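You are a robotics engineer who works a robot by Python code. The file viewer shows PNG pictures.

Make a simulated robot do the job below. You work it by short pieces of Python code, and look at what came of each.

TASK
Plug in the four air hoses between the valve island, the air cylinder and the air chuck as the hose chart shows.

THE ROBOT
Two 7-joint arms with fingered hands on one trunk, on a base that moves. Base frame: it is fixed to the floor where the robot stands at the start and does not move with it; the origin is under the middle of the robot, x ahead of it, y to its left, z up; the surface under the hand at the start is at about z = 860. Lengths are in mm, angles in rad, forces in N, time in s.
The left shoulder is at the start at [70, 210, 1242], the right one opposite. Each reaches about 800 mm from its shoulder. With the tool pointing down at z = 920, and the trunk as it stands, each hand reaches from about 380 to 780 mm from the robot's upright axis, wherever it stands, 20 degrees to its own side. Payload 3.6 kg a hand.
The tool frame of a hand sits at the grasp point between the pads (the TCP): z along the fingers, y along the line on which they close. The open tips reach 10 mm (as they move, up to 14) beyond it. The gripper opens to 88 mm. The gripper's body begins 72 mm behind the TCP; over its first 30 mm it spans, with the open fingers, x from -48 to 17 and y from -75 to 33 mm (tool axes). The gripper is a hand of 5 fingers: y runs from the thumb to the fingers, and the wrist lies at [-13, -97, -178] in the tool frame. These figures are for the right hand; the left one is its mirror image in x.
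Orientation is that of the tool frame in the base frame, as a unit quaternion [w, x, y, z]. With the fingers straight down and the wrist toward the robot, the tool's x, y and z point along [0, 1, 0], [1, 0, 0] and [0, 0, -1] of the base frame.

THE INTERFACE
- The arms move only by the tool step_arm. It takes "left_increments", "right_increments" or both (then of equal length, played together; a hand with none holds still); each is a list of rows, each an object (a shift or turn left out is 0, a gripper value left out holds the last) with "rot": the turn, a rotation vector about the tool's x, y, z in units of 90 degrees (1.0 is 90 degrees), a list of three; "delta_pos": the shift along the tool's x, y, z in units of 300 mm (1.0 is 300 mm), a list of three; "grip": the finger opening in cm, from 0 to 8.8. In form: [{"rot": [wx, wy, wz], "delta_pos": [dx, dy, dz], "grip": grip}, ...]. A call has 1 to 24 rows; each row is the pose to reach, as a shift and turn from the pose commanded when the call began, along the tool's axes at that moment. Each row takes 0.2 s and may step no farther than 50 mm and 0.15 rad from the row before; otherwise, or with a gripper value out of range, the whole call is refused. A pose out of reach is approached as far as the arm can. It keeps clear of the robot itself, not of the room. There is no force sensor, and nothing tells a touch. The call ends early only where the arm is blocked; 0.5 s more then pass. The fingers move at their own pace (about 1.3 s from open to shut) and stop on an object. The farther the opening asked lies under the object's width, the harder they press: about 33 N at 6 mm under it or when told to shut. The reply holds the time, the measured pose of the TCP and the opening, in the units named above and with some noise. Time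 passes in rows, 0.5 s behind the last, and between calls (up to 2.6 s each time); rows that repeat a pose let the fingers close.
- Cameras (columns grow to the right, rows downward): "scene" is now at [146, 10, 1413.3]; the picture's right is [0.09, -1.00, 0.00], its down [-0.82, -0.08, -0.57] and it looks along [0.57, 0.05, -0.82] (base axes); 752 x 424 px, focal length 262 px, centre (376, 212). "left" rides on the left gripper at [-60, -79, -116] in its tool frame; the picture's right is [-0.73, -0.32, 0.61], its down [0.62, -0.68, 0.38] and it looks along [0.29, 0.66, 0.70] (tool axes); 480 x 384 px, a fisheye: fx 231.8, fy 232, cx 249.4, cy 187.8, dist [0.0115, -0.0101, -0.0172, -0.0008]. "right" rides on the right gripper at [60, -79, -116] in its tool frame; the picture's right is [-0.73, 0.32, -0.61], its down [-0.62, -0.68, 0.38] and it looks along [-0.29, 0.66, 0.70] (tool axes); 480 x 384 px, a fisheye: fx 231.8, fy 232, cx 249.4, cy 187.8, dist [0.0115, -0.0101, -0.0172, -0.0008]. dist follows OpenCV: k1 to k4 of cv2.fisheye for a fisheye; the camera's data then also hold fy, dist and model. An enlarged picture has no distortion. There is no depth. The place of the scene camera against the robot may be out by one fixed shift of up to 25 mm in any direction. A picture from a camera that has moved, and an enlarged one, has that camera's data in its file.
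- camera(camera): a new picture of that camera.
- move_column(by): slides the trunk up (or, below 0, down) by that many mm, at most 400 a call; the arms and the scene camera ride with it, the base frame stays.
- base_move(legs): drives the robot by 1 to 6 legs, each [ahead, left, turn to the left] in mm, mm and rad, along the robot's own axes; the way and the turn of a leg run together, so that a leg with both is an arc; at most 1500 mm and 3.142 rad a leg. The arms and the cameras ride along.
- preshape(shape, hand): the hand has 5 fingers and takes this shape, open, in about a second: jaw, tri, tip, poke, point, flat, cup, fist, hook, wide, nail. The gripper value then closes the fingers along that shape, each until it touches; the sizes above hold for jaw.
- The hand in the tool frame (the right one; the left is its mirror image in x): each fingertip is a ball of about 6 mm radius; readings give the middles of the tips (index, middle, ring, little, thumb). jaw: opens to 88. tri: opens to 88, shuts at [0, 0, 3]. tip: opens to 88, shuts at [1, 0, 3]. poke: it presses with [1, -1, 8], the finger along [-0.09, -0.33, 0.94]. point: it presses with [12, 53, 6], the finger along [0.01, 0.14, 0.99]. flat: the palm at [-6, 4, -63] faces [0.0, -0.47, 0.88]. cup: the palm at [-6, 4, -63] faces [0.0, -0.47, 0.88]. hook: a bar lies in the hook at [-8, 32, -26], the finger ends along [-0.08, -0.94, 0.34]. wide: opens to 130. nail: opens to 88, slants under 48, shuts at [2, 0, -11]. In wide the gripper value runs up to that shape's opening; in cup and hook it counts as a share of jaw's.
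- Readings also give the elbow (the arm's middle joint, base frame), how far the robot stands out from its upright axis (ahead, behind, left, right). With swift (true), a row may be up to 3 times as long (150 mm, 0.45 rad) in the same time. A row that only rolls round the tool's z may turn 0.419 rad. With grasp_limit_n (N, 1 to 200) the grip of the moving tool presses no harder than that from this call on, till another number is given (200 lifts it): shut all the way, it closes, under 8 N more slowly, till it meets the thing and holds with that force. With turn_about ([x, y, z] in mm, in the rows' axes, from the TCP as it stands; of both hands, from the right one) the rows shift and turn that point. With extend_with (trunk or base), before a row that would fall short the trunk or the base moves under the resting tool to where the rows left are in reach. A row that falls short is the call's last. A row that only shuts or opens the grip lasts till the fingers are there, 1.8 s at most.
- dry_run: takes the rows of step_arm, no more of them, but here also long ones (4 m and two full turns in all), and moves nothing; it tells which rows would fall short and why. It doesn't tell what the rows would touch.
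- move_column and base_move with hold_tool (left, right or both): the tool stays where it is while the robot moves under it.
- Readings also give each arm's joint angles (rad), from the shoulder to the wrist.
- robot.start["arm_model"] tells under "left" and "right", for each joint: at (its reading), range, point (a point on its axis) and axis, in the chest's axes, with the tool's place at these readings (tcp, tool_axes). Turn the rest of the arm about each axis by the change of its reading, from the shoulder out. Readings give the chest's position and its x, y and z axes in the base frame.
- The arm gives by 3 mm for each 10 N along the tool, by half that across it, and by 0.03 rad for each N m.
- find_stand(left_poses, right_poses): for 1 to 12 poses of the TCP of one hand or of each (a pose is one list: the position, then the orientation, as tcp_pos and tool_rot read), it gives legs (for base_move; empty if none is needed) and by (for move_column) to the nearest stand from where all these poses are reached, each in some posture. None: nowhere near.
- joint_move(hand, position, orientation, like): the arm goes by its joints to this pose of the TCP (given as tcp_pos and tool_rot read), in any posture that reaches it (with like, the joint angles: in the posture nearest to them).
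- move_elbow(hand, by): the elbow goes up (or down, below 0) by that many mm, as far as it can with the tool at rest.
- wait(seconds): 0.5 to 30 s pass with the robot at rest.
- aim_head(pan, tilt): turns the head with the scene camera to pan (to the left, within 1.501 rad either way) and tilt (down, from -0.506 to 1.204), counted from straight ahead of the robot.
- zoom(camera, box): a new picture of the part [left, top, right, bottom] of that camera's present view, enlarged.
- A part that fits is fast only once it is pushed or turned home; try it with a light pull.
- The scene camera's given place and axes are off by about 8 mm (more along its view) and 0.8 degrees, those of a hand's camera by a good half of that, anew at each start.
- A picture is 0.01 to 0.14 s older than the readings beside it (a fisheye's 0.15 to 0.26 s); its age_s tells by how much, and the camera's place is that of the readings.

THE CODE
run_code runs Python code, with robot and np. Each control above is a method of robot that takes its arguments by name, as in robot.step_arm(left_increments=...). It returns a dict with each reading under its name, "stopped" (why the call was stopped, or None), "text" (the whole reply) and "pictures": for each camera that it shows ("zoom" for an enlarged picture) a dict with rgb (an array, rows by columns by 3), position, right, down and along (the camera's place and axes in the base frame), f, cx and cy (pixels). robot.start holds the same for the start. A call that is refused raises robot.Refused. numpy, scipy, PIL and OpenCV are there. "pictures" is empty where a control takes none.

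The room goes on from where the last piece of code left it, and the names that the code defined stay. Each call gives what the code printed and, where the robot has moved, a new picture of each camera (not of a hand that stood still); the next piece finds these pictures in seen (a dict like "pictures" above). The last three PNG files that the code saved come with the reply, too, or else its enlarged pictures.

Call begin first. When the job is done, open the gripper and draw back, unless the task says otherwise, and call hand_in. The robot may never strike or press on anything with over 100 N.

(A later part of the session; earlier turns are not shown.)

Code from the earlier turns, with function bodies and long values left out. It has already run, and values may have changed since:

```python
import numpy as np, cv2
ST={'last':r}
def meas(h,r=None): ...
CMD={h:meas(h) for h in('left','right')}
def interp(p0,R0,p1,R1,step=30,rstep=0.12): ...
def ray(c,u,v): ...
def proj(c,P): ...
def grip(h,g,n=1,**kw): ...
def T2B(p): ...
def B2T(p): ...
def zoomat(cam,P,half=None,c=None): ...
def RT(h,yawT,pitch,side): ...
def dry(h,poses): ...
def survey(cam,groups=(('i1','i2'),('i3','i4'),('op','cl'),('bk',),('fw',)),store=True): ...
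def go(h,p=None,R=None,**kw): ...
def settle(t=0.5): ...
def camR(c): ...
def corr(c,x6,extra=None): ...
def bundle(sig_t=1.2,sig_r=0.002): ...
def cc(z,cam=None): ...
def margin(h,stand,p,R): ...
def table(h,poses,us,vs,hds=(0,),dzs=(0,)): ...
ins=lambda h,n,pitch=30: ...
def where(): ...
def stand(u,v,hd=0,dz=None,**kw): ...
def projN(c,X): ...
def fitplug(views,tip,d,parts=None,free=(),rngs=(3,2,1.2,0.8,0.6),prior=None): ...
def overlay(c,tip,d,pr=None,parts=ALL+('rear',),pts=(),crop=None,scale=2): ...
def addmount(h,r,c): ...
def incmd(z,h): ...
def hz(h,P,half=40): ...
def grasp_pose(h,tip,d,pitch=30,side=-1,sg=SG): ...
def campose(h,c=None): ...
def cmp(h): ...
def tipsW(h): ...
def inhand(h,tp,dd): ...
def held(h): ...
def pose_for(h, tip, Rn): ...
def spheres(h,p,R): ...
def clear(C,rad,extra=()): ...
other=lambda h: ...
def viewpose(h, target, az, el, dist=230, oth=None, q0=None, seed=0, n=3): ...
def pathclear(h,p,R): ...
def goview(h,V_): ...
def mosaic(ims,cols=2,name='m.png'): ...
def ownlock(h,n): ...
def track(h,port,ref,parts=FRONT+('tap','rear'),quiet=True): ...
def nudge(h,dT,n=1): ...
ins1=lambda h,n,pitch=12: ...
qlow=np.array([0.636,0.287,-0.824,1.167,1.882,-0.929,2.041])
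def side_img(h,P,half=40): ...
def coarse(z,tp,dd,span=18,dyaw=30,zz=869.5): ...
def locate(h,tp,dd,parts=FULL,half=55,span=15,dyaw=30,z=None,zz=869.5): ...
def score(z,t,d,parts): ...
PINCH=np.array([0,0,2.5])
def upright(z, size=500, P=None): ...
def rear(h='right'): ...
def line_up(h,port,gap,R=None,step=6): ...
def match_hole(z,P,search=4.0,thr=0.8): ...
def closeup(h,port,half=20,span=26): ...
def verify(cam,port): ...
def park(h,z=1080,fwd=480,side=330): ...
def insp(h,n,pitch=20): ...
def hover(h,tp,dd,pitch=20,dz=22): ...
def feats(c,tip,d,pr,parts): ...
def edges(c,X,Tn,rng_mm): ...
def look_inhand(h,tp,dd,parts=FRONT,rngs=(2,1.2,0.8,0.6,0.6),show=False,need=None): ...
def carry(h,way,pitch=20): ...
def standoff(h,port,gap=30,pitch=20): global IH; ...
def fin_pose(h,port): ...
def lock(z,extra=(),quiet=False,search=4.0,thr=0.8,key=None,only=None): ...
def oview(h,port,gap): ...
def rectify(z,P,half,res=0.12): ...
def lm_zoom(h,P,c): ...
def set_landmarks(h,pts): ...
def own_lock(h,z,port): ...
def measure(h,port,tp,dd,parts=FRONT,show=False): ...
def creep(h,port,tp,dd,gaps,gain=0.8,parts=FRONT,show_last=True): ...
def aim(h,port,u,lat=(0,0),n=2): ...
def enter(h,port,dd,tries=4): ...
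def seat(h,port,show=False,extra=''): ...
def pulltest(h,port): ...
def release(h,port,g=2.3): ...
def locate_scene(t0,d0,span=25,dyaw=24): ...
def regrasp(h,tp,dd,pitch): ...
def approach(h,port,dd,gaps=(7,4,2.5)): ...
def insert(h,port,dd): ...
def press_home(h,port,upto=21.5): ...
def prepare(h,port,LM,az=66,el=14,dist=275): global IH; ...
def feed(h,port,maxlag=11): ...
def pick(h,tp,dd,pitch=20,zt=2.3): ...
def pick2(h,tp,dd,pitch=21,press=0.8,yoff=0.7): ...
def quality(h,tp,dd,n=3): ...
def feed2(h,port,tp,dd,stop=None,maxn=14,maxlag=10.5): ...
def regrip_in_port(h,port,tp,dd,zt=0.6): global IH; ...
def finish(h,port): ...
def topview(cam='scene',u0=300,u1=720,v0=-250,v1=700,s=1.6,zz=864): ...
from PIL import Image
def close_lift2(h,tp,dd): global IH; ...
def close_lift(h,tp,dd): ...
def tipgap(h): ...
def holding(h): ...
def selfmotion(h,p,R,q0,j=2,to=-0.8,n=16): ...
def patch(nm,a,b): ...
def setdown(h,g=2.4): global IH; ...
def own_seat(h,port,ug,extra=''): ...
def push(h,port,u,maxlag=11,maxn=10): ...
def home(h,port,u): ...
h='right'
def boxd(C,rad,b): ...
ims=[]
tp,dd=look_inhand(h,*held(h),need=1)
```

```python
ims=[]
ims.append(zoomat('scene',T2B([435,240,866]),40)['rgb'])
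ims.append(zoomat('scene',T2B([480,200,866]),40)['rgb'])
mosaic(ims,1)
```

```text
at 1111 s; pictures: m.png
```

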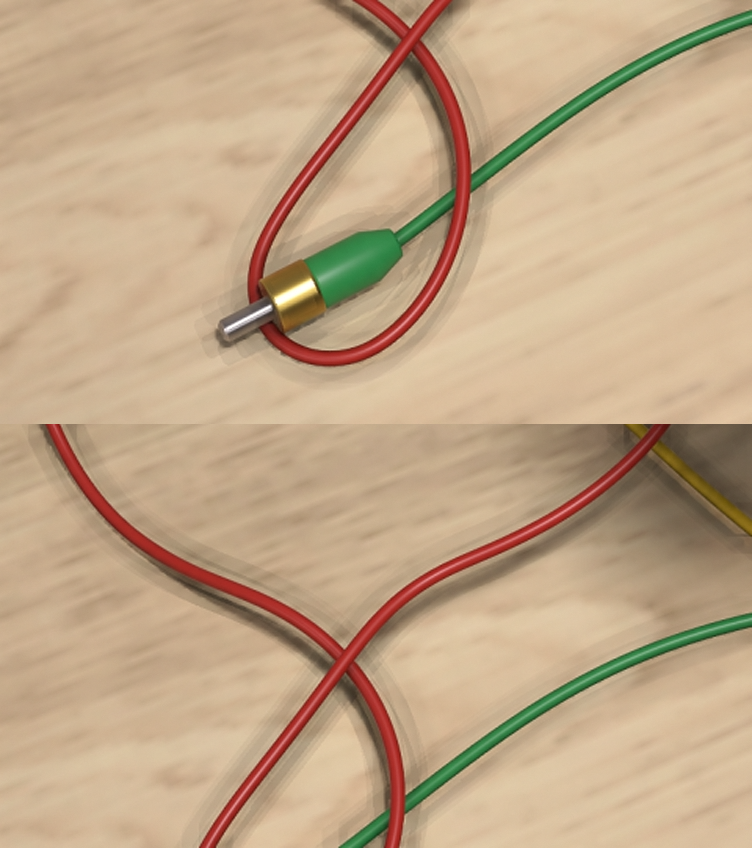

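```python
ims=[]
carry(h,[(562,35,890,38)],pitch=21)
r2=setdown(h)
go(h,T2B([540,60,980]),RT(h,50,15,1),verbose=False)
go(h,T2B([450,120,1000]),RT(h,90,10,1)); settle()
ims.append(zoomat('right',T2B([435,235,866]),60)['rgb'])
mosaic(ims,2)
```

```text
inhand [ 0.19 -0.03  3.33] [0.949 0.012 0.316] dirT [0.795 0.605 0.045] score 0.98 open 6.8 [1.4, 10.1, 3.0] [0.6, -10.9, 3.0]
inhand [ 0.32 -0.58  2.8 ] [0.939 0.023 0.343] dirT [0.802 0.598 0.016] score 1.00 open 6.8 [1.4, 10.1, 3.0] [0.6, -10.9, 3.0]
down [562.665  36.254 870.744]
inhand [-0.43  1.44  4.74] [0.927 0.084 0.364] dirT [ 0.837  0.547 -0.008] score 0.57 open 25.0 [-0.1, 17.6, 4.2] [-0.5, -18.7, 2.0]
lies [591.525  52.726 868.395] [ 0.837  0.547 -0.008]
right at [465.6   2.  998.4] err [-0.123  0.525 -1.6  ] rot err [ 0.001 -0.005 -0.001] open 24.9 q [1.665, 1.285, -2.19, 2.332, 0.504, -0.845, 1.56] t 1121.3
at 1122 s; pictures: scene, right, m.png
```

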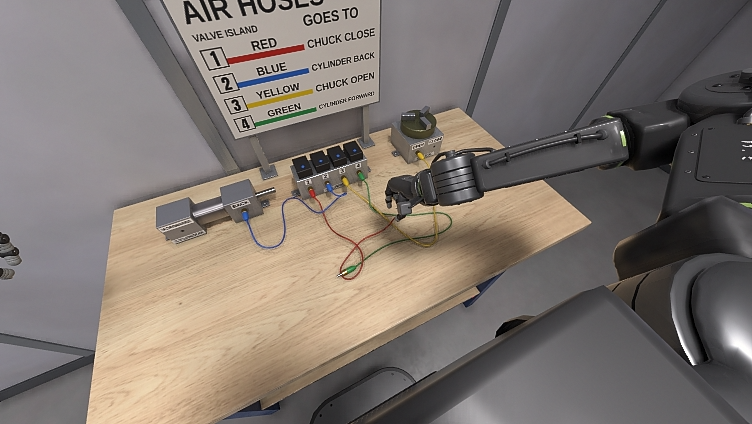

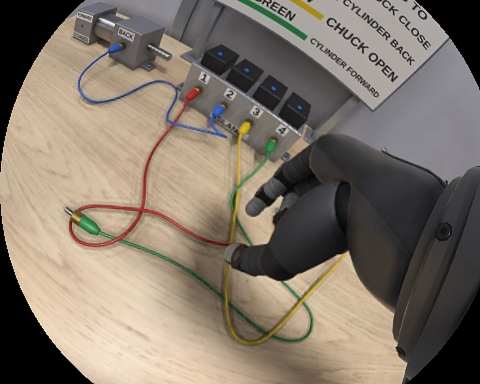

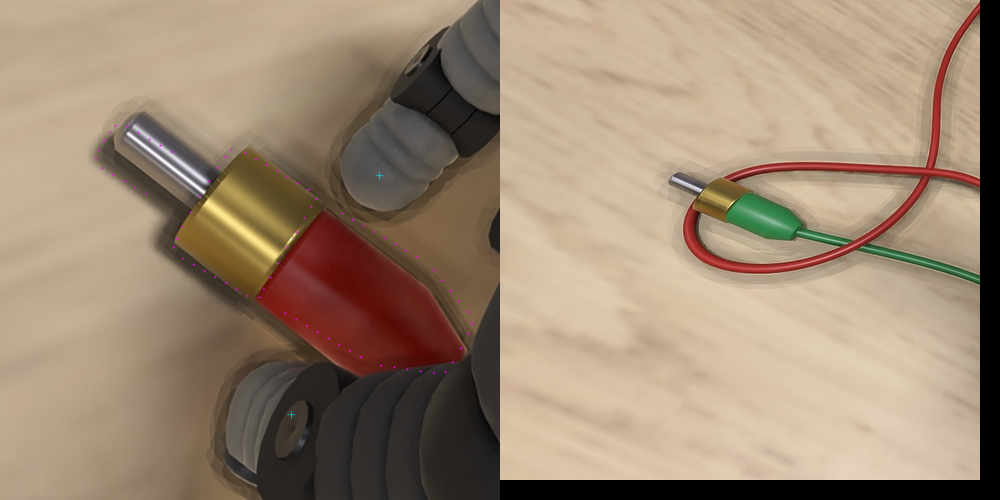

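```python
ims=[]
from scipy import ndimage as ndi
def ridge(z,col):
    a=z['rgb'].astype(float); R_,G_,B_=a[...,0],a[...,1],a[...,2]
    m=((R_>1.55*G_)&(R_>1.5*B_)&(R_>50)&(G_<1.35*B_+12)) if col=='r' else ((G_>1.25*R_)&(G_>1.1*B_))
    m=ndi.binary_closing(m,iterations=2); m=ndi.binary_opening(m,iterations=1)
    dt=ndi.gaussian_filter(ndi.distance_transform_edt(m),1.2); return m,dt
zr=cc(zoomat('right',T2B([445,225,866]),60)); zs=cc(zoomat('scene',T2B([445,225,866]),40))
print(B2T(zr['position']),B2T(zs['position']))
def tri_hose(za,zb,col,step=22):
    ma,da=ridge(za,col); mb,db=ridge(zb,col)
    pk=(da>=ndi.maximum_filter(da,size=(1,9))-1e-6)|(da>=ndi.maximum_filter(da,size=(9,1))-1e-6); pk&=da>1.8
    pts=np.argwhere(pk); sel=[]
    for j,i in pts[np.argsort(-da[pk])]:
        if all(np.hypot(j-b,i-a)>step for a,b in sel): sel.append((i,j))
    out=[]
    for i,j in sel:
        o,d=ray(za,i+0.5,j+0.5); zz=np.arange(858,884,0.25); P=o+((zz-o[2])/d[2])[:,None]*d; uv=projN(zb,P)-0.5
        val=ndi.map_coordinates(db,[uv[:,1],uv[:,0]],order=1); k=np.argmax(val); w=(val>0.6*val[k]).sum()*0.25
        if val[k]>2: out.append(np.r_[B2T(P[k]),w])
    return np.array(out)
A=tri_hose(zr,zs,'r'); B=tri_hose(zr,zs,'g')
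print(A[np.argsort(np.arctan2(A[:,0]-430,A[:,1]-235))].round(1)); print(B[np.argsort(B[:,1])].round(1))
ims=[zr['rgb'],zs['rgb']]; mosaic(ims,2)
```

```text
[ 369.568  157.801 1123.587] [ 164.238  306.179 1469.876]
[[423.9 214.9 858.    4.5]
 [418.1 219.1 858.    4.5]
 [412.2 224.6 858.    5.8]
 [407.5 230.6 858.   13.8]
 [402.5 233.1 870.   26. ]
 [399.9 246.5 864.2  12.2]
 [401.4 256.4 860.2   5.2]
 [406.3 264.9 858.2   2.5]
 [412.8 270.3 859.    3. ]
 [433.4 269.  858.    1.2]
 [439.5 264.9 858.    2.5]
 [446.9 257.8 858.    5.2]
 [451.8 251.7 858.    9.5]
 [456.  245.  858.   10. ]
 [460.4 237.2 858.    8.8]
 [515.6 229.3 863.    6.8]
 [497.6 217.4 866.2   6. ]
 [466.6 223.5 863.5  17.5]
 [486.9 211.3 866.7   6. ]
 [472.2 215.6 861.2  18.2]
 [474.9 206.6 864.5  11. ]
 [478.4 196.8 869.7  26. ]
 [486.9 187.7 858.5  26. ]
 [461.1 203.9 862.2   5.8]
 [481.5 175.8 874.   26. ]
 [451.4 204.4 862.    6.5]
 [435.6 208.6 859.2   5.8]]
[[444.5 146.2 859.7   7.5]
 [443.8 156.2 858.7   7.8]
 [441.3 167.9 860.2   9.8]
 [438.4 177.9 862.7  12.2]
 [435.3 189.9 863.2  14. ]
 [431.4 202.2 865.   15.8]
 [426.9 217.4 865.7  13. ]
 [424.4 226.  866.2  18.5]
 [425.4 236.6 858.    6. ]
 [422.2 242.2 864.5  16.8]
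 [413.5 247.6 883.7  12.8]
 [421.  249.2 867.   23.5]]
at 1122 s; pictures: m.png
```

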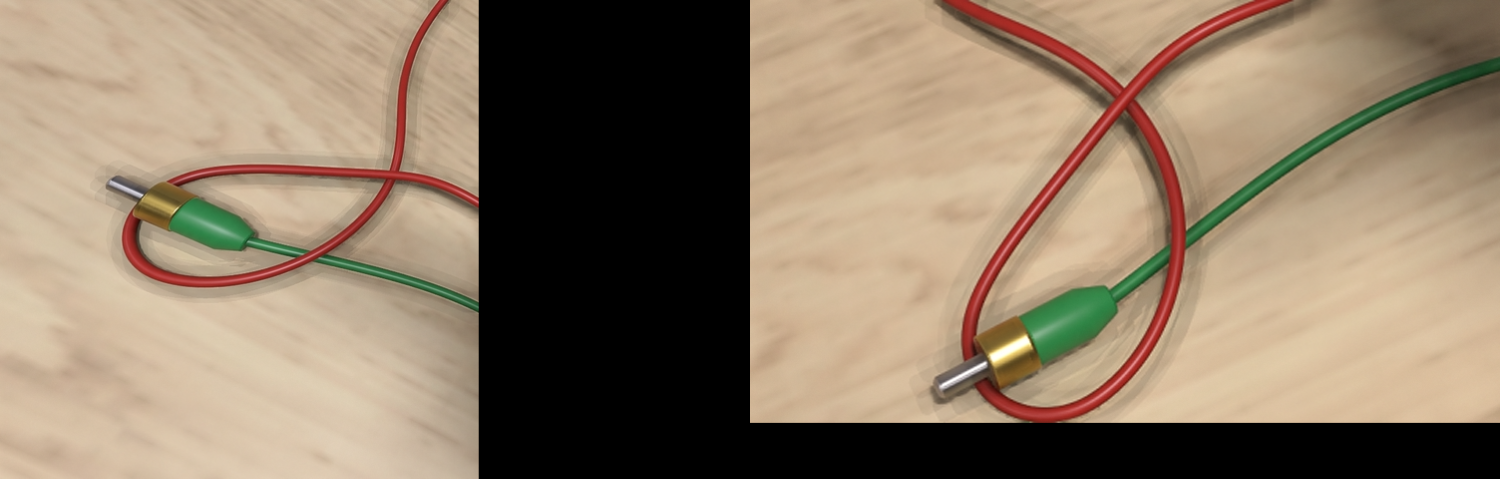

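```python
ims=[]
def hose_at(h,P,col,zz=864.5,rad=12):
    z=hz(h,P,50); m,dt=ridge(z,col); jj,ii=np.nonzero(dt>0.55*np.percentile(dt[m],90))
    Q=[]
    for j,i in zip(jj[::3],ii[::3]):
        o,d=ray(z,i+.5,j+.5); Q.append(o+d*(zz-o[2])/d[2])
    Q=np.array(Q); Q=Q[np.linalg.norm(Q-P,axis=1)<rad]; c=Q.mean(0); w=np.linalg.svd(Q-c)[2][0]
    c=c+w*((P-c)@w); im=z['rgb'].copy()
    for k in(-10,0,10): uv=proj(z,c+k*w); cv2.circle(im,(int(uv[0]),int(uv[1])),3,(255,0,255),-1)
    for t in tipsW(h): uv=proj(z,t); cv2.circle(im,(int(uv[0]),int(uv[1])),3,(0,255,255),-1)
    ims.append(im); return c,w
P=T2B([436,186,864.5]); Rg=RT(h,103,21,1)
G=P+[0,0,5]-Rg@PINCH; print(PINCH,B2T(G))
go(h,G+[0,0,40],Rg,grip=1.5,step=20); go(h,G+[0,0,16],Rg,step=10); settle()
P1,w=hose_at(h,P,'g',rad=16); print(B2T(P1),B2T(w))
mosaic(ims,2)
```

```text
[0.  0.  2.5] [436.202 185.127 871.834]
right at [467.4  69.6 910.9] err [-1.561  1.631 -0.934] rot err [ 0.001 -0.     0.002] open 15.3 q [1.248, 1.105, -2.047, 2.101, 0.195, -0.497, 1.705] t 1123.5
right at [468.2  68.1 887.7] err [-0.761  0.131 -0.134] rot err [ 0. -0.  0.] open 15.3 q [1.206, 1.075, -2.053, 2.046, 0.113, -0.473, 1.772] t 1124.6
[436.017 186.004 864.5  ] [ 0.248 -0.969  0.   ]
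at 1125 s; pictures: scene, right, m.png
```

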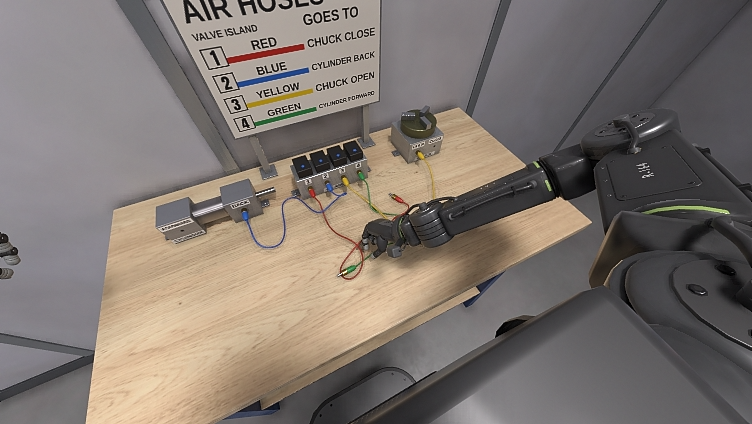

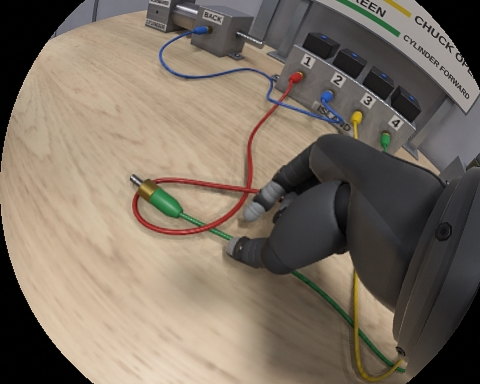

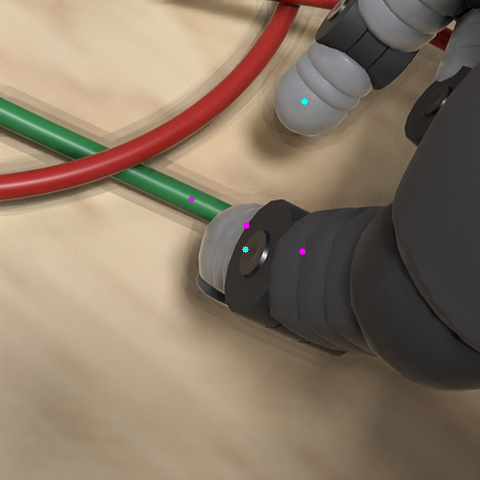

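```python
ims=[]
go(h,G+[0,0,3],Rg,step=5,verbose=False); settle(); go(h,G+[0,0,-0.8],Rg,step=2); settle()
ims.append(hz(h,P+T2B([-3,20,0]),70)['rgb'])
grip(h,0.0,grasp_limit_n=5); settle(); print(tipgap(h),ST['last']['right_fingertips'],meas(h)[0]-CMD[h][0])
ims.append(hz(h,P+T2B([-3,20,0]),70)['rgb'])
nudge(h,[4,-20,1.0],5); settle(); print(tipgap(h),meas(h)[0]-CMD[h][0])
ims.append(hz(h,P+T2B([1,0,0]),70)['rgb'])
mosaic(ims,3)
```

```text
right at [468.6  68.3 870.5] err [-0.361  0.331 -0.534] rot err [-0.003 -0.003 -0.   ] open 15.3 q [1.14, 1.051, -2.019, 1.993, 0.061, -0.456, 1.801] t 1127.6
5.3376024580330075 [[1.3, 3.1, 3.3], [-6.7, -3.1, -45.9], [-20.3, -5.6, -51.7], [-30.6, -5.2, -56.1], [0.1, -2.1, 3.2]] [-0.461  0.531 -0.234]
4.177319714841084 [ 1.163  1.691 -0.234]
at 1132 s; pictures: scene, right, m.png
```

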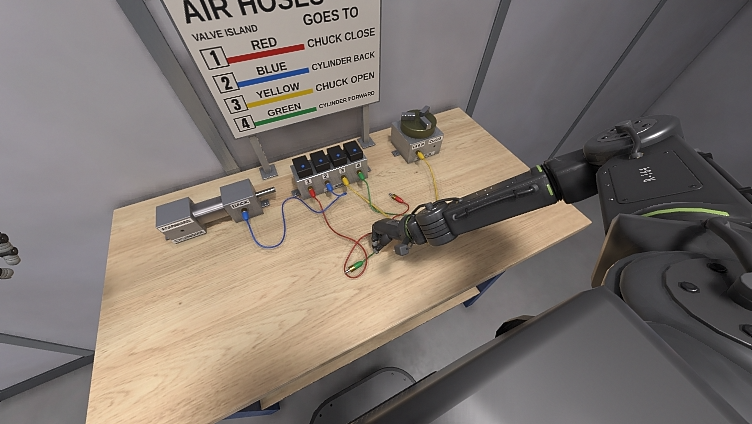

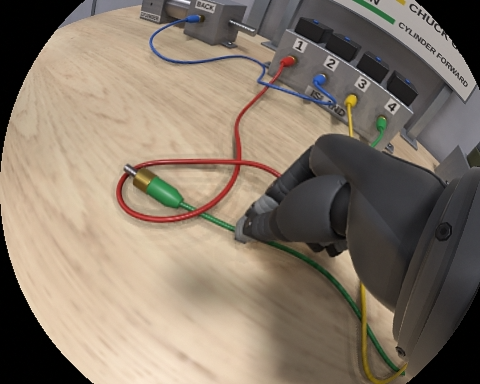

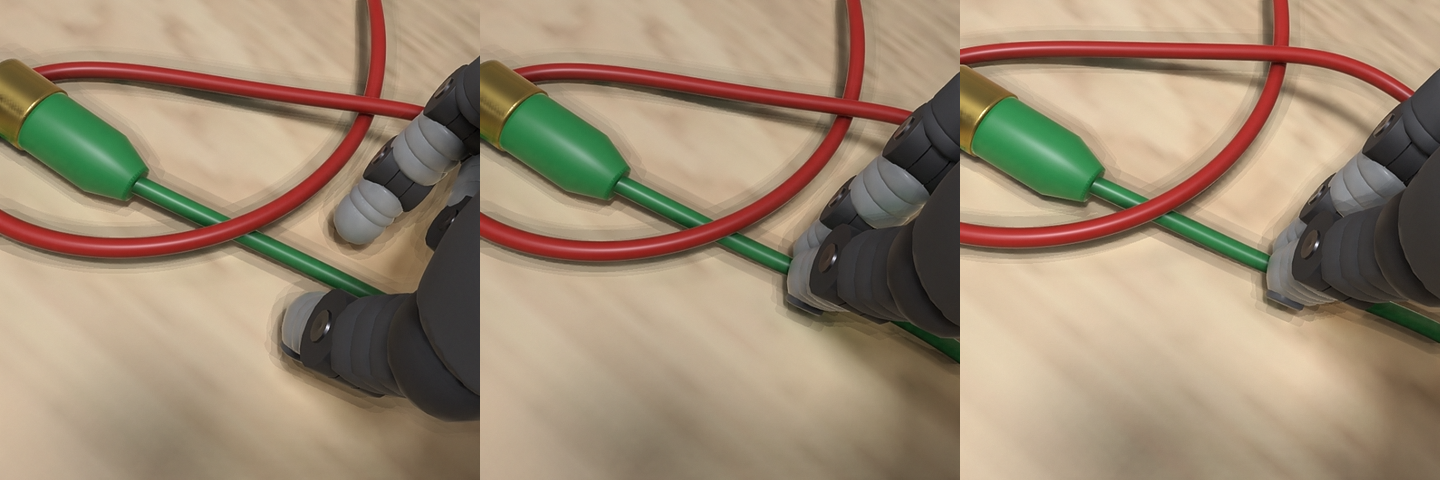

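```python
ims=[]
for d in([4,-25,0],[0,-30,0]):
    nudge(h,d,6); settle(); print(tipgap(h),B2T(CMD[h][0]))
    ims.append(zoomat('scene',T2B([435,200,866]),55)['rgb'])
mosaic(ims,2)
```

```text
5.46076917659042 [444.202 140.127 872.034]
4.110960958218893 [444.202 110.127 872.034]
at 1137 s; pictures: scene, right, m.png
```

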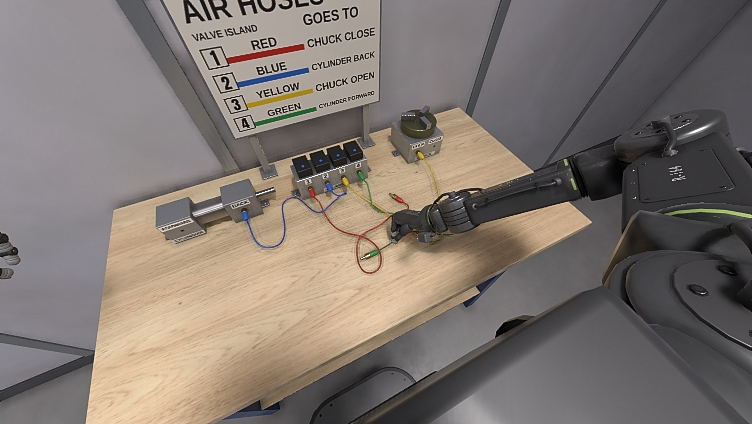

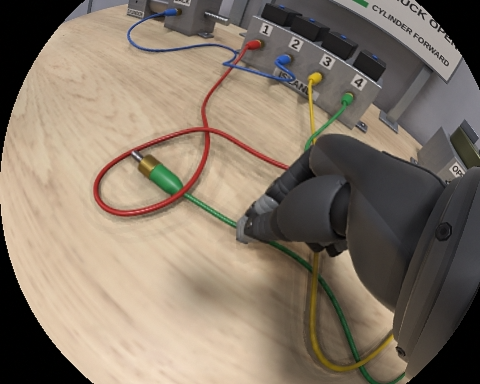

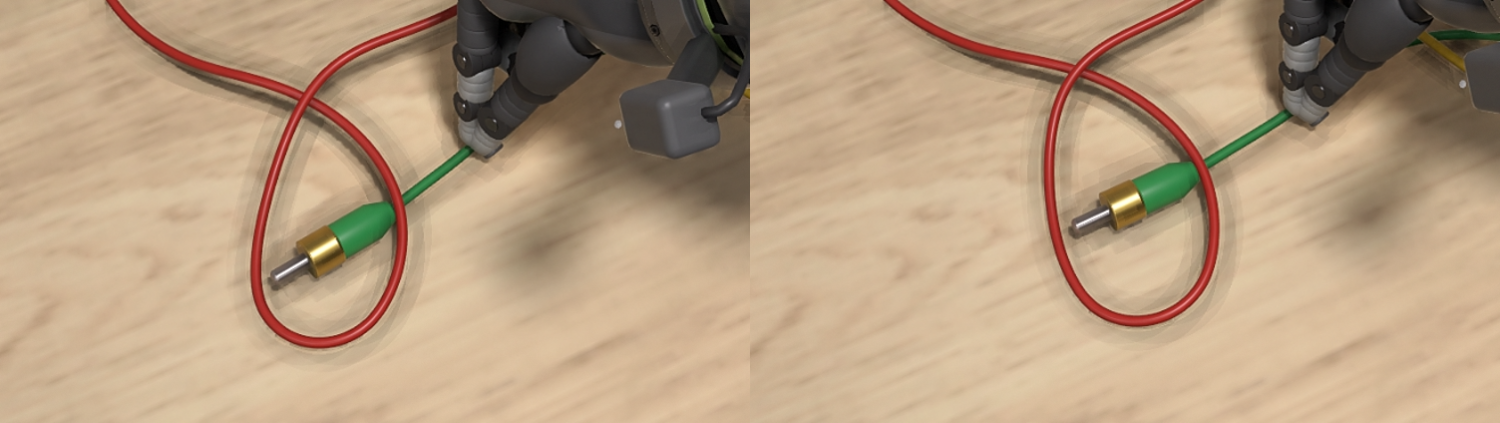

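```python
ims=[]
nudge(h,[0,0,10],3); settle(1); print(tipgap(h))
ims.append(hz(h,CMD[h][0]+T2B([0,15,-5]),70)['rgb']); ims.append(zoomat('scene',T2B([440,130,866]),40)['rgb'])
nudge(h,[0,0,-9],3); settle()
grip(h,1.5); settle()
go(h,CMD[h][0]+[0,0,60],step=15,verbose=False); go(h,T2B([450,80,1000]),RT(h,90,10,1)); settle()
Image.fromarray(topview('scene',330,600,20,330,s=3)).save('top.png')
mosaic(ims,2)
```

```text
6.556675987114202
right at [455.7 -34.4 999.7] err [ 0.161  2.807 -0.3  ] rot err [ 0.003 -0.005 -0.001] open 16.2 q [1.632, 1.422, -2.135, 2.292, 0.6, -0.754, 1.363] t 1148.1
at 1149 s; pictures: scene, right, top.png, m.png
```

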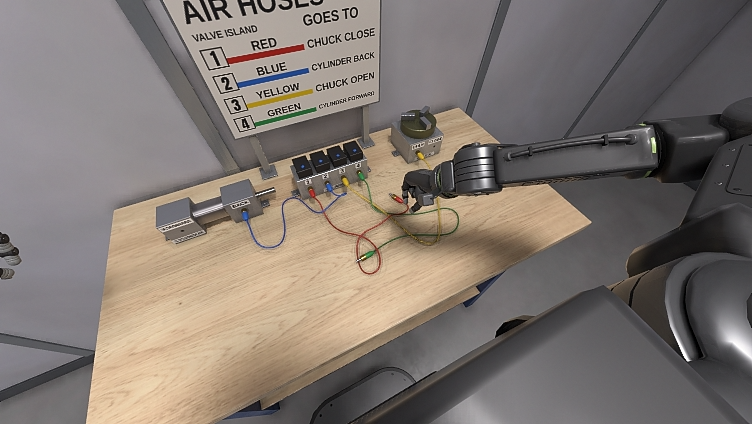

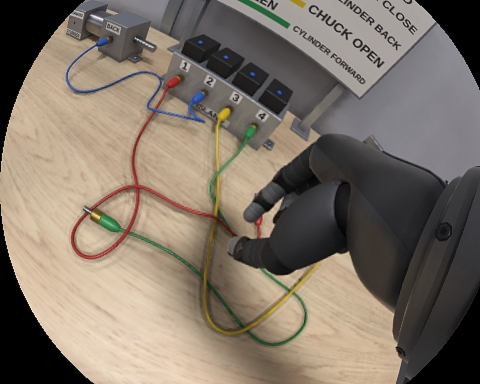

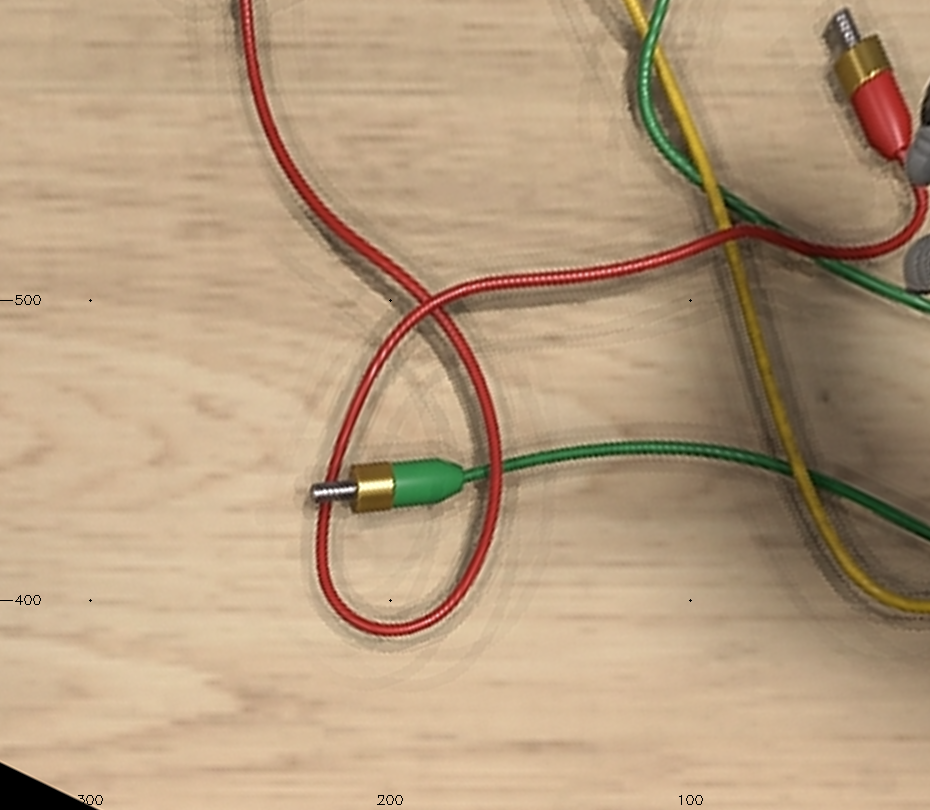

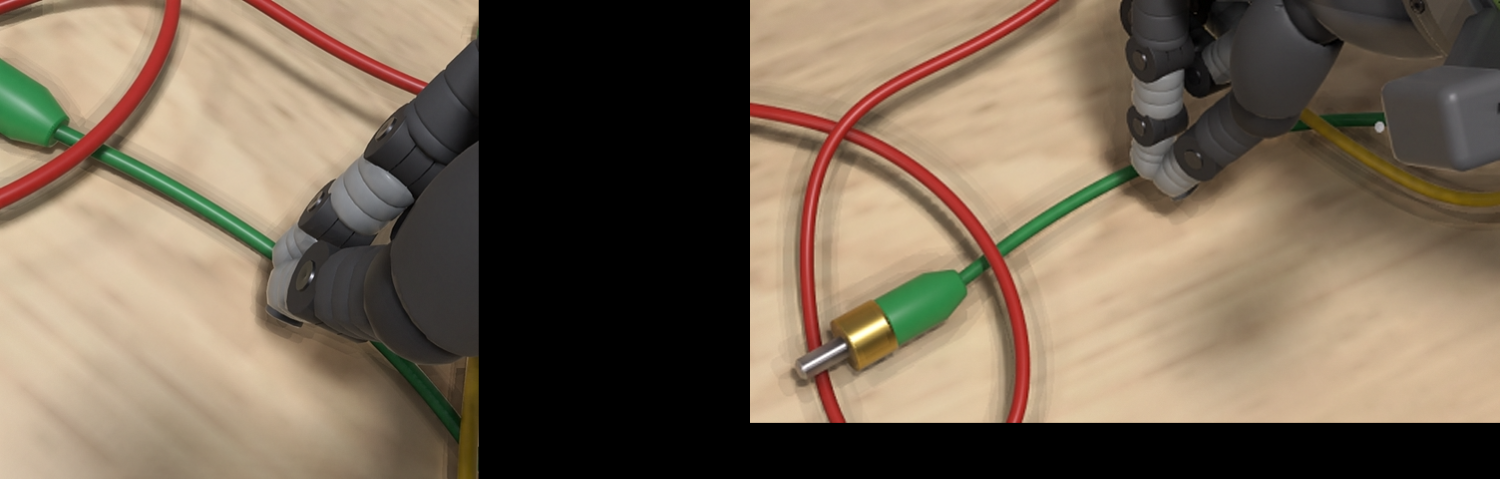

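```python
ims=[]
P=T2B([390,199,864.5]); Rg=RT(h,90,21,1)
G=P+[0,0,5]-Rg@PINCH
go(h,G+T2B([0,-22,50]),Rg,grip=1.5,step=20); settle()
P1,w=hose_at(h,P,'r',rad=9); print(B2T(P1),B2T(w))
G=P1+[0,0,5]-Rg@PINCH
go(h,G+[0,0,14],Rg,step=10); settle()
ims.append(hz(h,P1,70)['rgb'])
mosaic(ims,2)
```

```text
right at [421.2  72.  919. ] err [-0.784  0.994 -2.834] rot err [ 0.002 -0.002 -0.004] open 16.2 q [1.229, 1.192, -2.129, 2.325, -0.054, -0.791, 2.033] t 1150.6
[392.069 198.846 864.5  ] [0.074 0.997 0.   ]
right at [429.6  95.1 888.7] err [0.053 3.495 2.866] rot err [ 0.002 -0.003 -0.003] open 16.2 q [1.117, 1.059, -2.089, 2.231, -0.129, -0.84, 2.115] t 1152.7
at 1153 s; pictures: scene, right, m.png
```

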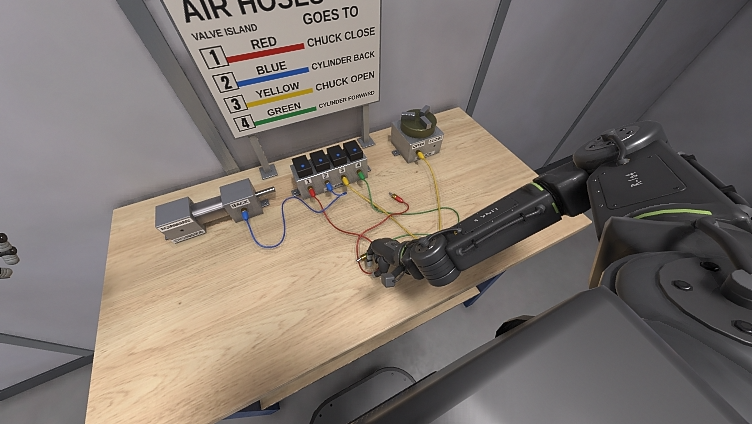

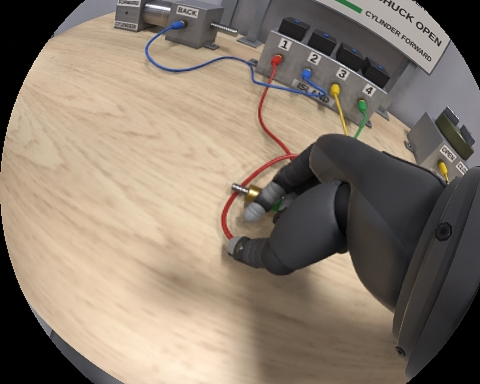

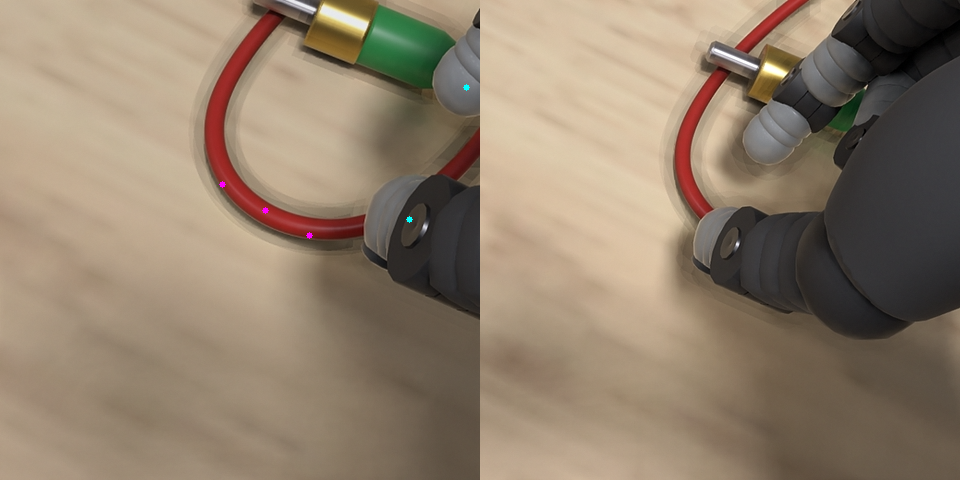

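```python
ims=[]
go(h,G+[0,0,3],Rg,step=5,verbose=False); settle(); go(h,G+[0,0,-0.8],Rg,step=2); settle()
grip(h,0.0,grasp_limit_n=5); settle(); print(tipgap(h),meas(h)[0]-CMD[h][0])
nudge(h,[0,4,3],2); nudge(h,[0,30,3],5); settle()
ims.append(hz(h,CMD[h][0]+T2B([20,0,0]),90)['rgb'])
nudge(h,[8,6,25],5); settle()
ims.append(hz(h,CMD[h][0]+T2B([20,0,-10]),90)['rgb'])
print(tipgap(h))
mosaic(ims,2)
```

```text
right at [430.3  93.5 871.8] err [0.753 1.895 0.766] rot err [ 0.002 -0.003 -0.003] open 16.2 q [1.086, 1.026, -2.1, 2.168, -0.183, -0.819, 2.164] t 1155.4
10.774970997640782 [0.753 1.895 0.766]
9.249324299644814
at 1163 s; pictures: scene, right, m.png
```

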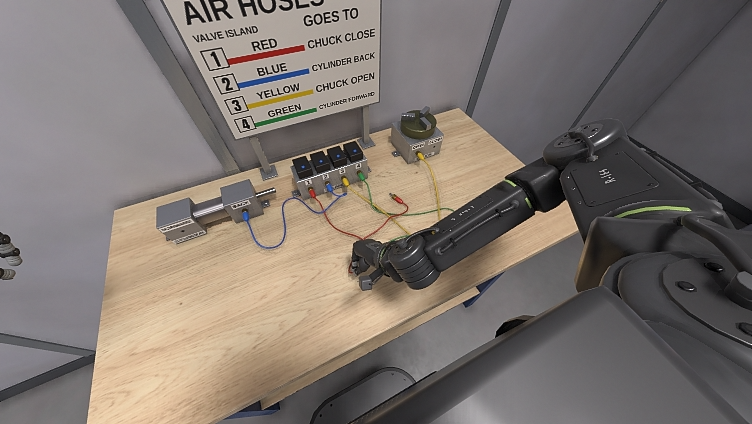

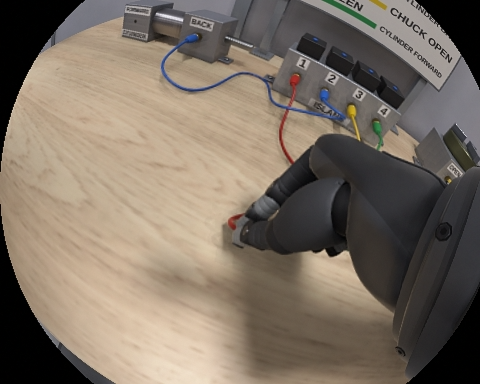

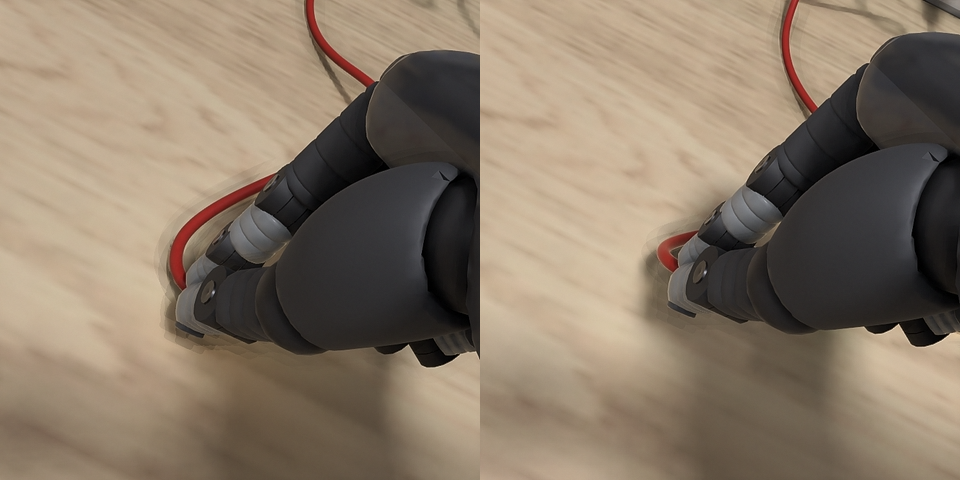

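```python
ims=[]
tgt=T2B([450,220,880])
VA=viewpose('left',tgt,105,22,dist=400,q0=qlow,n=3); goview('left',VA)
ims.append(zoomat('left',tgt,50)['rgb'])
mosaic([cv2.resize(ims[0],None,fx=2,fy=2,interpolation=cv2.INTER_CUBIC)],1)
```

```text
view cost 0.19 tcp [ 517.416  431.714 1065.718] az 105 el 22 dist 399 clear 135 hand 202 q [ 0.433  0.795 -0.797  1.624  2.569 -0.859  1.873] zT [ 0.399 -0.742  0.54 ] yT [-0.283 -0.659 -0.697]
path [135.403 202.416]
left at [ 609.7  287.9 1064.2] err [-0.58   2.147 -1.518] rot err [ 0.003  0.002 -0.001] open 5.4 q [0.541, 0.871, -0.977, 1.646, 2.744, -0.801, 1.754] t 1169.7
at 1171 s; pictures: scene, left, m.png
```

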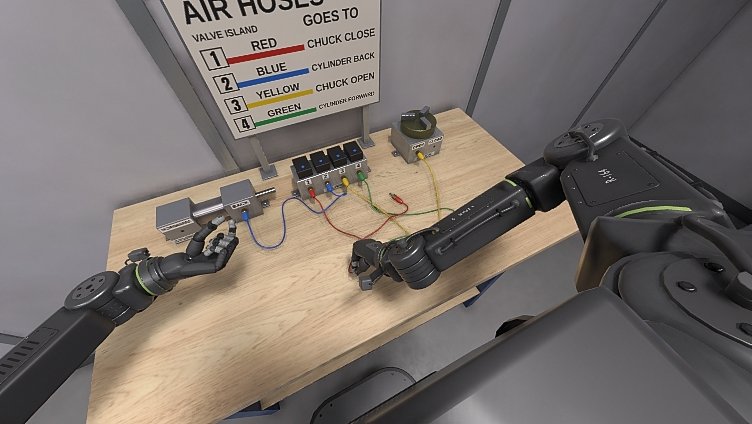

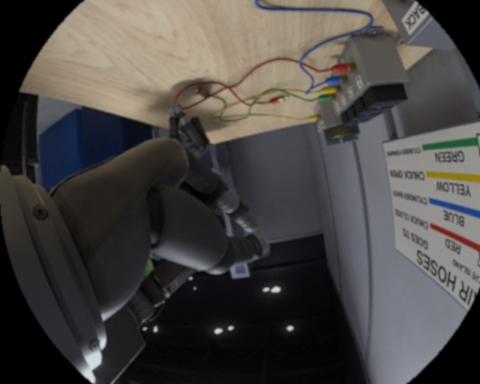

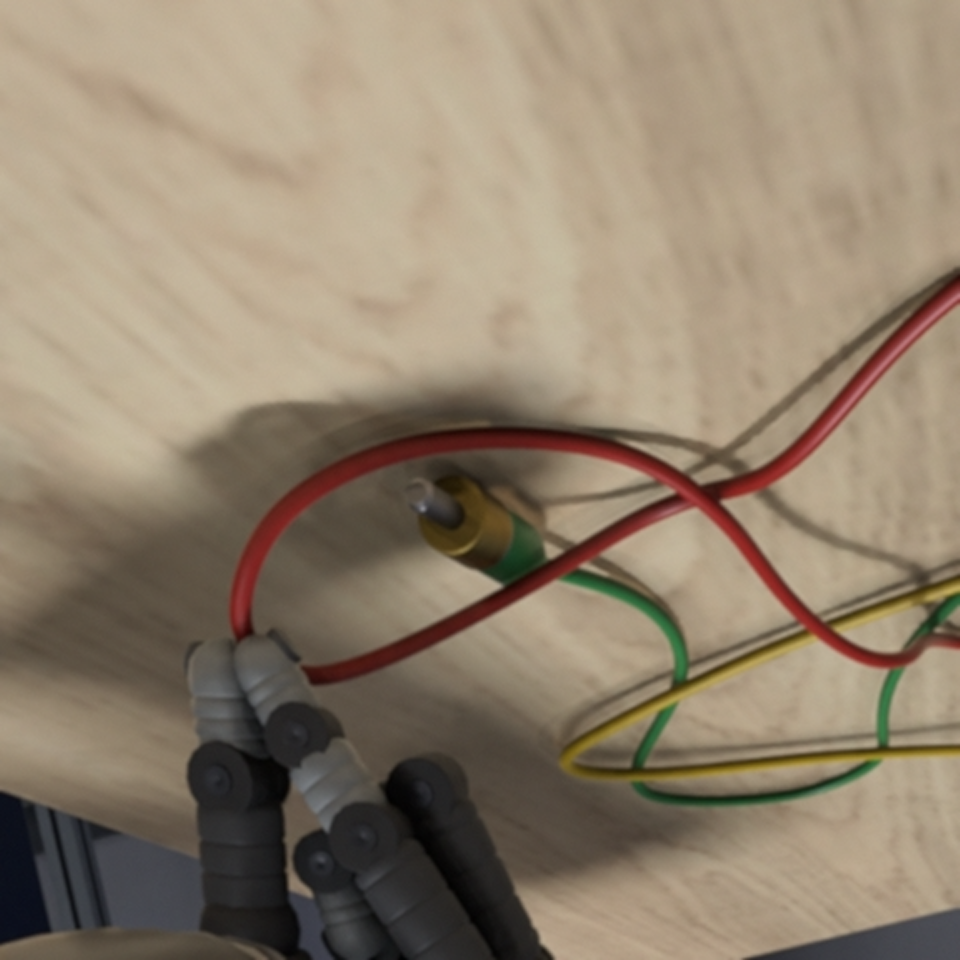

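```python
ims=[]
print(B2T(CMD[h][0]))
go(h,T2B([412,258,925]),RT(h,85,21,1),step=8,verbose=False)
go(h,T2B([465,300,915]),RT(h,55,21,1),step=10,rstep=0.06,verbose=False); print(ST['last']['right_joint angles'])
go(h,T2B([475,310,876]),step=8,verbose=False); settle(); print(tipgap(h))
ims.append(cv2.resize(zoomat('left',T2B([480,250,875]),70)['rgb'],None,fx=1.5,fy=1.5))
grip(h,1.8); settle(); go(h,CMD[h][0]+[0,0,50],step=12,verbose=False)
go(h,T2B([480,120,1020]),RT(h,70,10,1),verbose=False); settle()
Image.fromarray(topview('scene',330,720,-50,450,s=2)).save('top.png')
mosaic(ims,2)
```

```text
[400.069 237.95  902.034]
[1.482, 0.307, -2.293, 2.035, 0.457, -1.412, 2.899]
9.249324299644814
at 1183 s; pictures: scene, right, top.png, m.png
```

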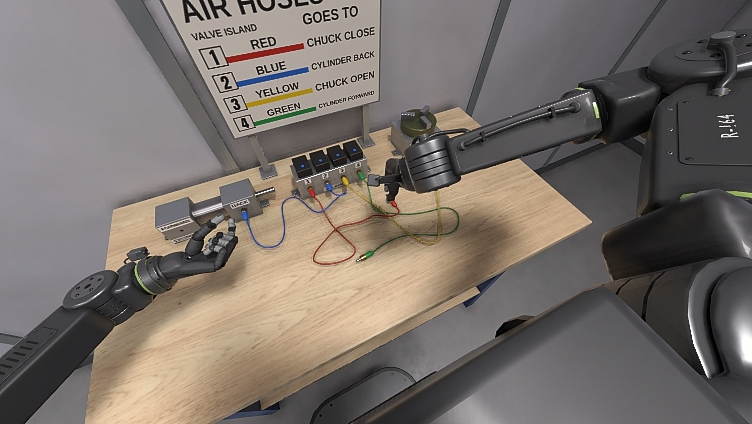

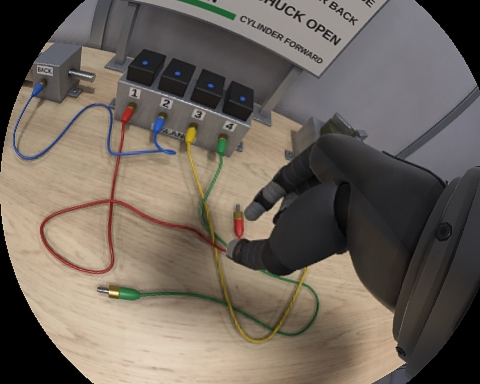

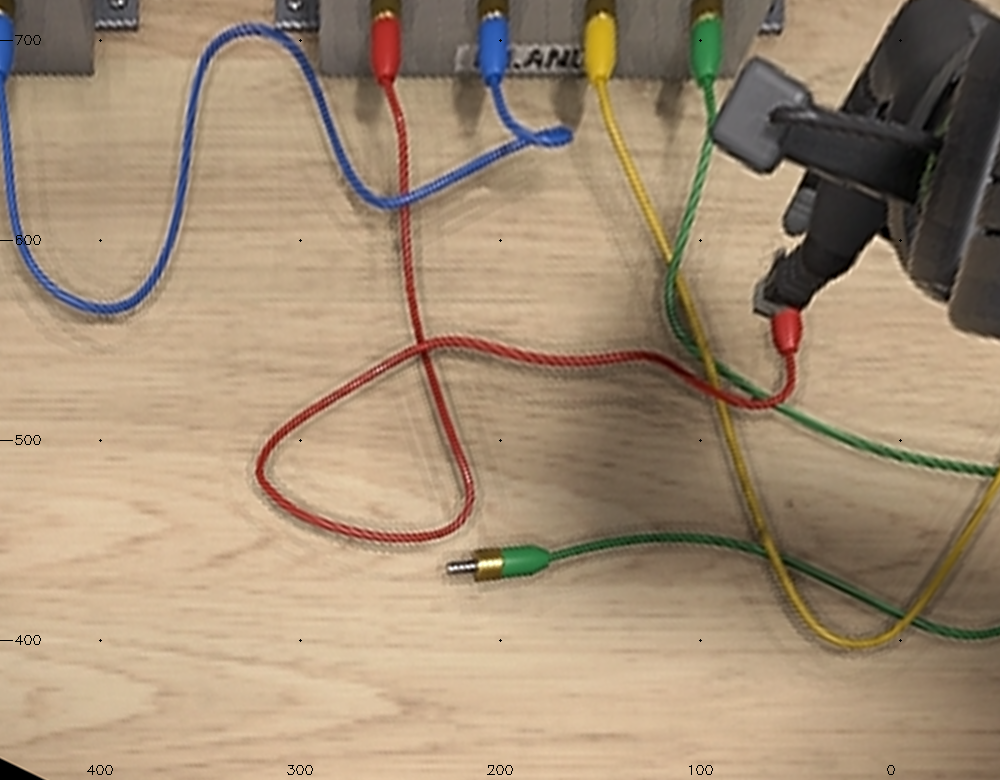

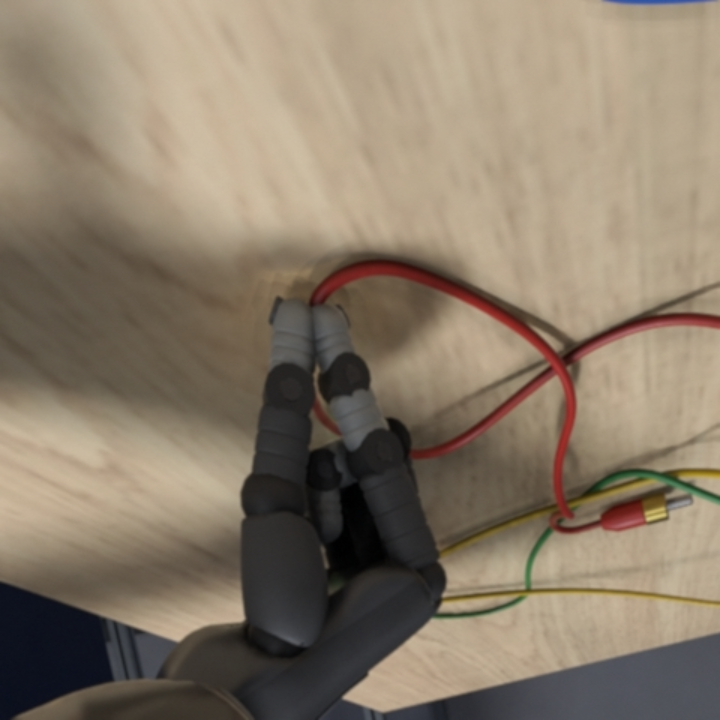

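```python
ims=[]
park('left')
g2=locate_scene(T2B([436,226,869.5]),T2B([np.cos(np.radians(96)),np.sin(np.radians(96)),0]),span=12,dyaw=12)
tp,dd=hover(h,*g2,pitch=21); print(ST['last']['right_joint angles'])
print(dry(h,interp(*CMD[h],T2B([365,190,880]),RT(h,112,21,1),30,0.1)[:24])['text'])
mosaic(ims,2)
```

```text
plug [432.238 227.215 869.963] yaw 96.5 score 0.78
right at [471.6  76.9 891.7] err [ 0.618  0.76  -1.924] rot err [-0.     0.    -0.004] open 20.4 q [1.23, 1.037, -2.087, 2.096, 0.042, -0.621, 1.955] t 1192.7
inhand [-11.95   0.1   21.61] [ 0.95  -0.017  0.312] dirT [-0.13   0.99   0.049] score 0.81 open 20.4 [-0.4, 18.2, 3.5] [0.2, -19.3, 1.9]
[1.229, 1.038, -2.087, 2.096, 0.04, -0.621, 1.955]
every row is in reach
right fingertips at the last pose, as now bent (base frame): [[419.0, 96.0, 876.0], [401.0, 71.0, 915.0], [400.0, 55.0, 916.0], [400.0, 45.0, 918.0], [382.0, 91.0, 877.0]]
at 1193 s; pictures: scene, right, left, m.png
```

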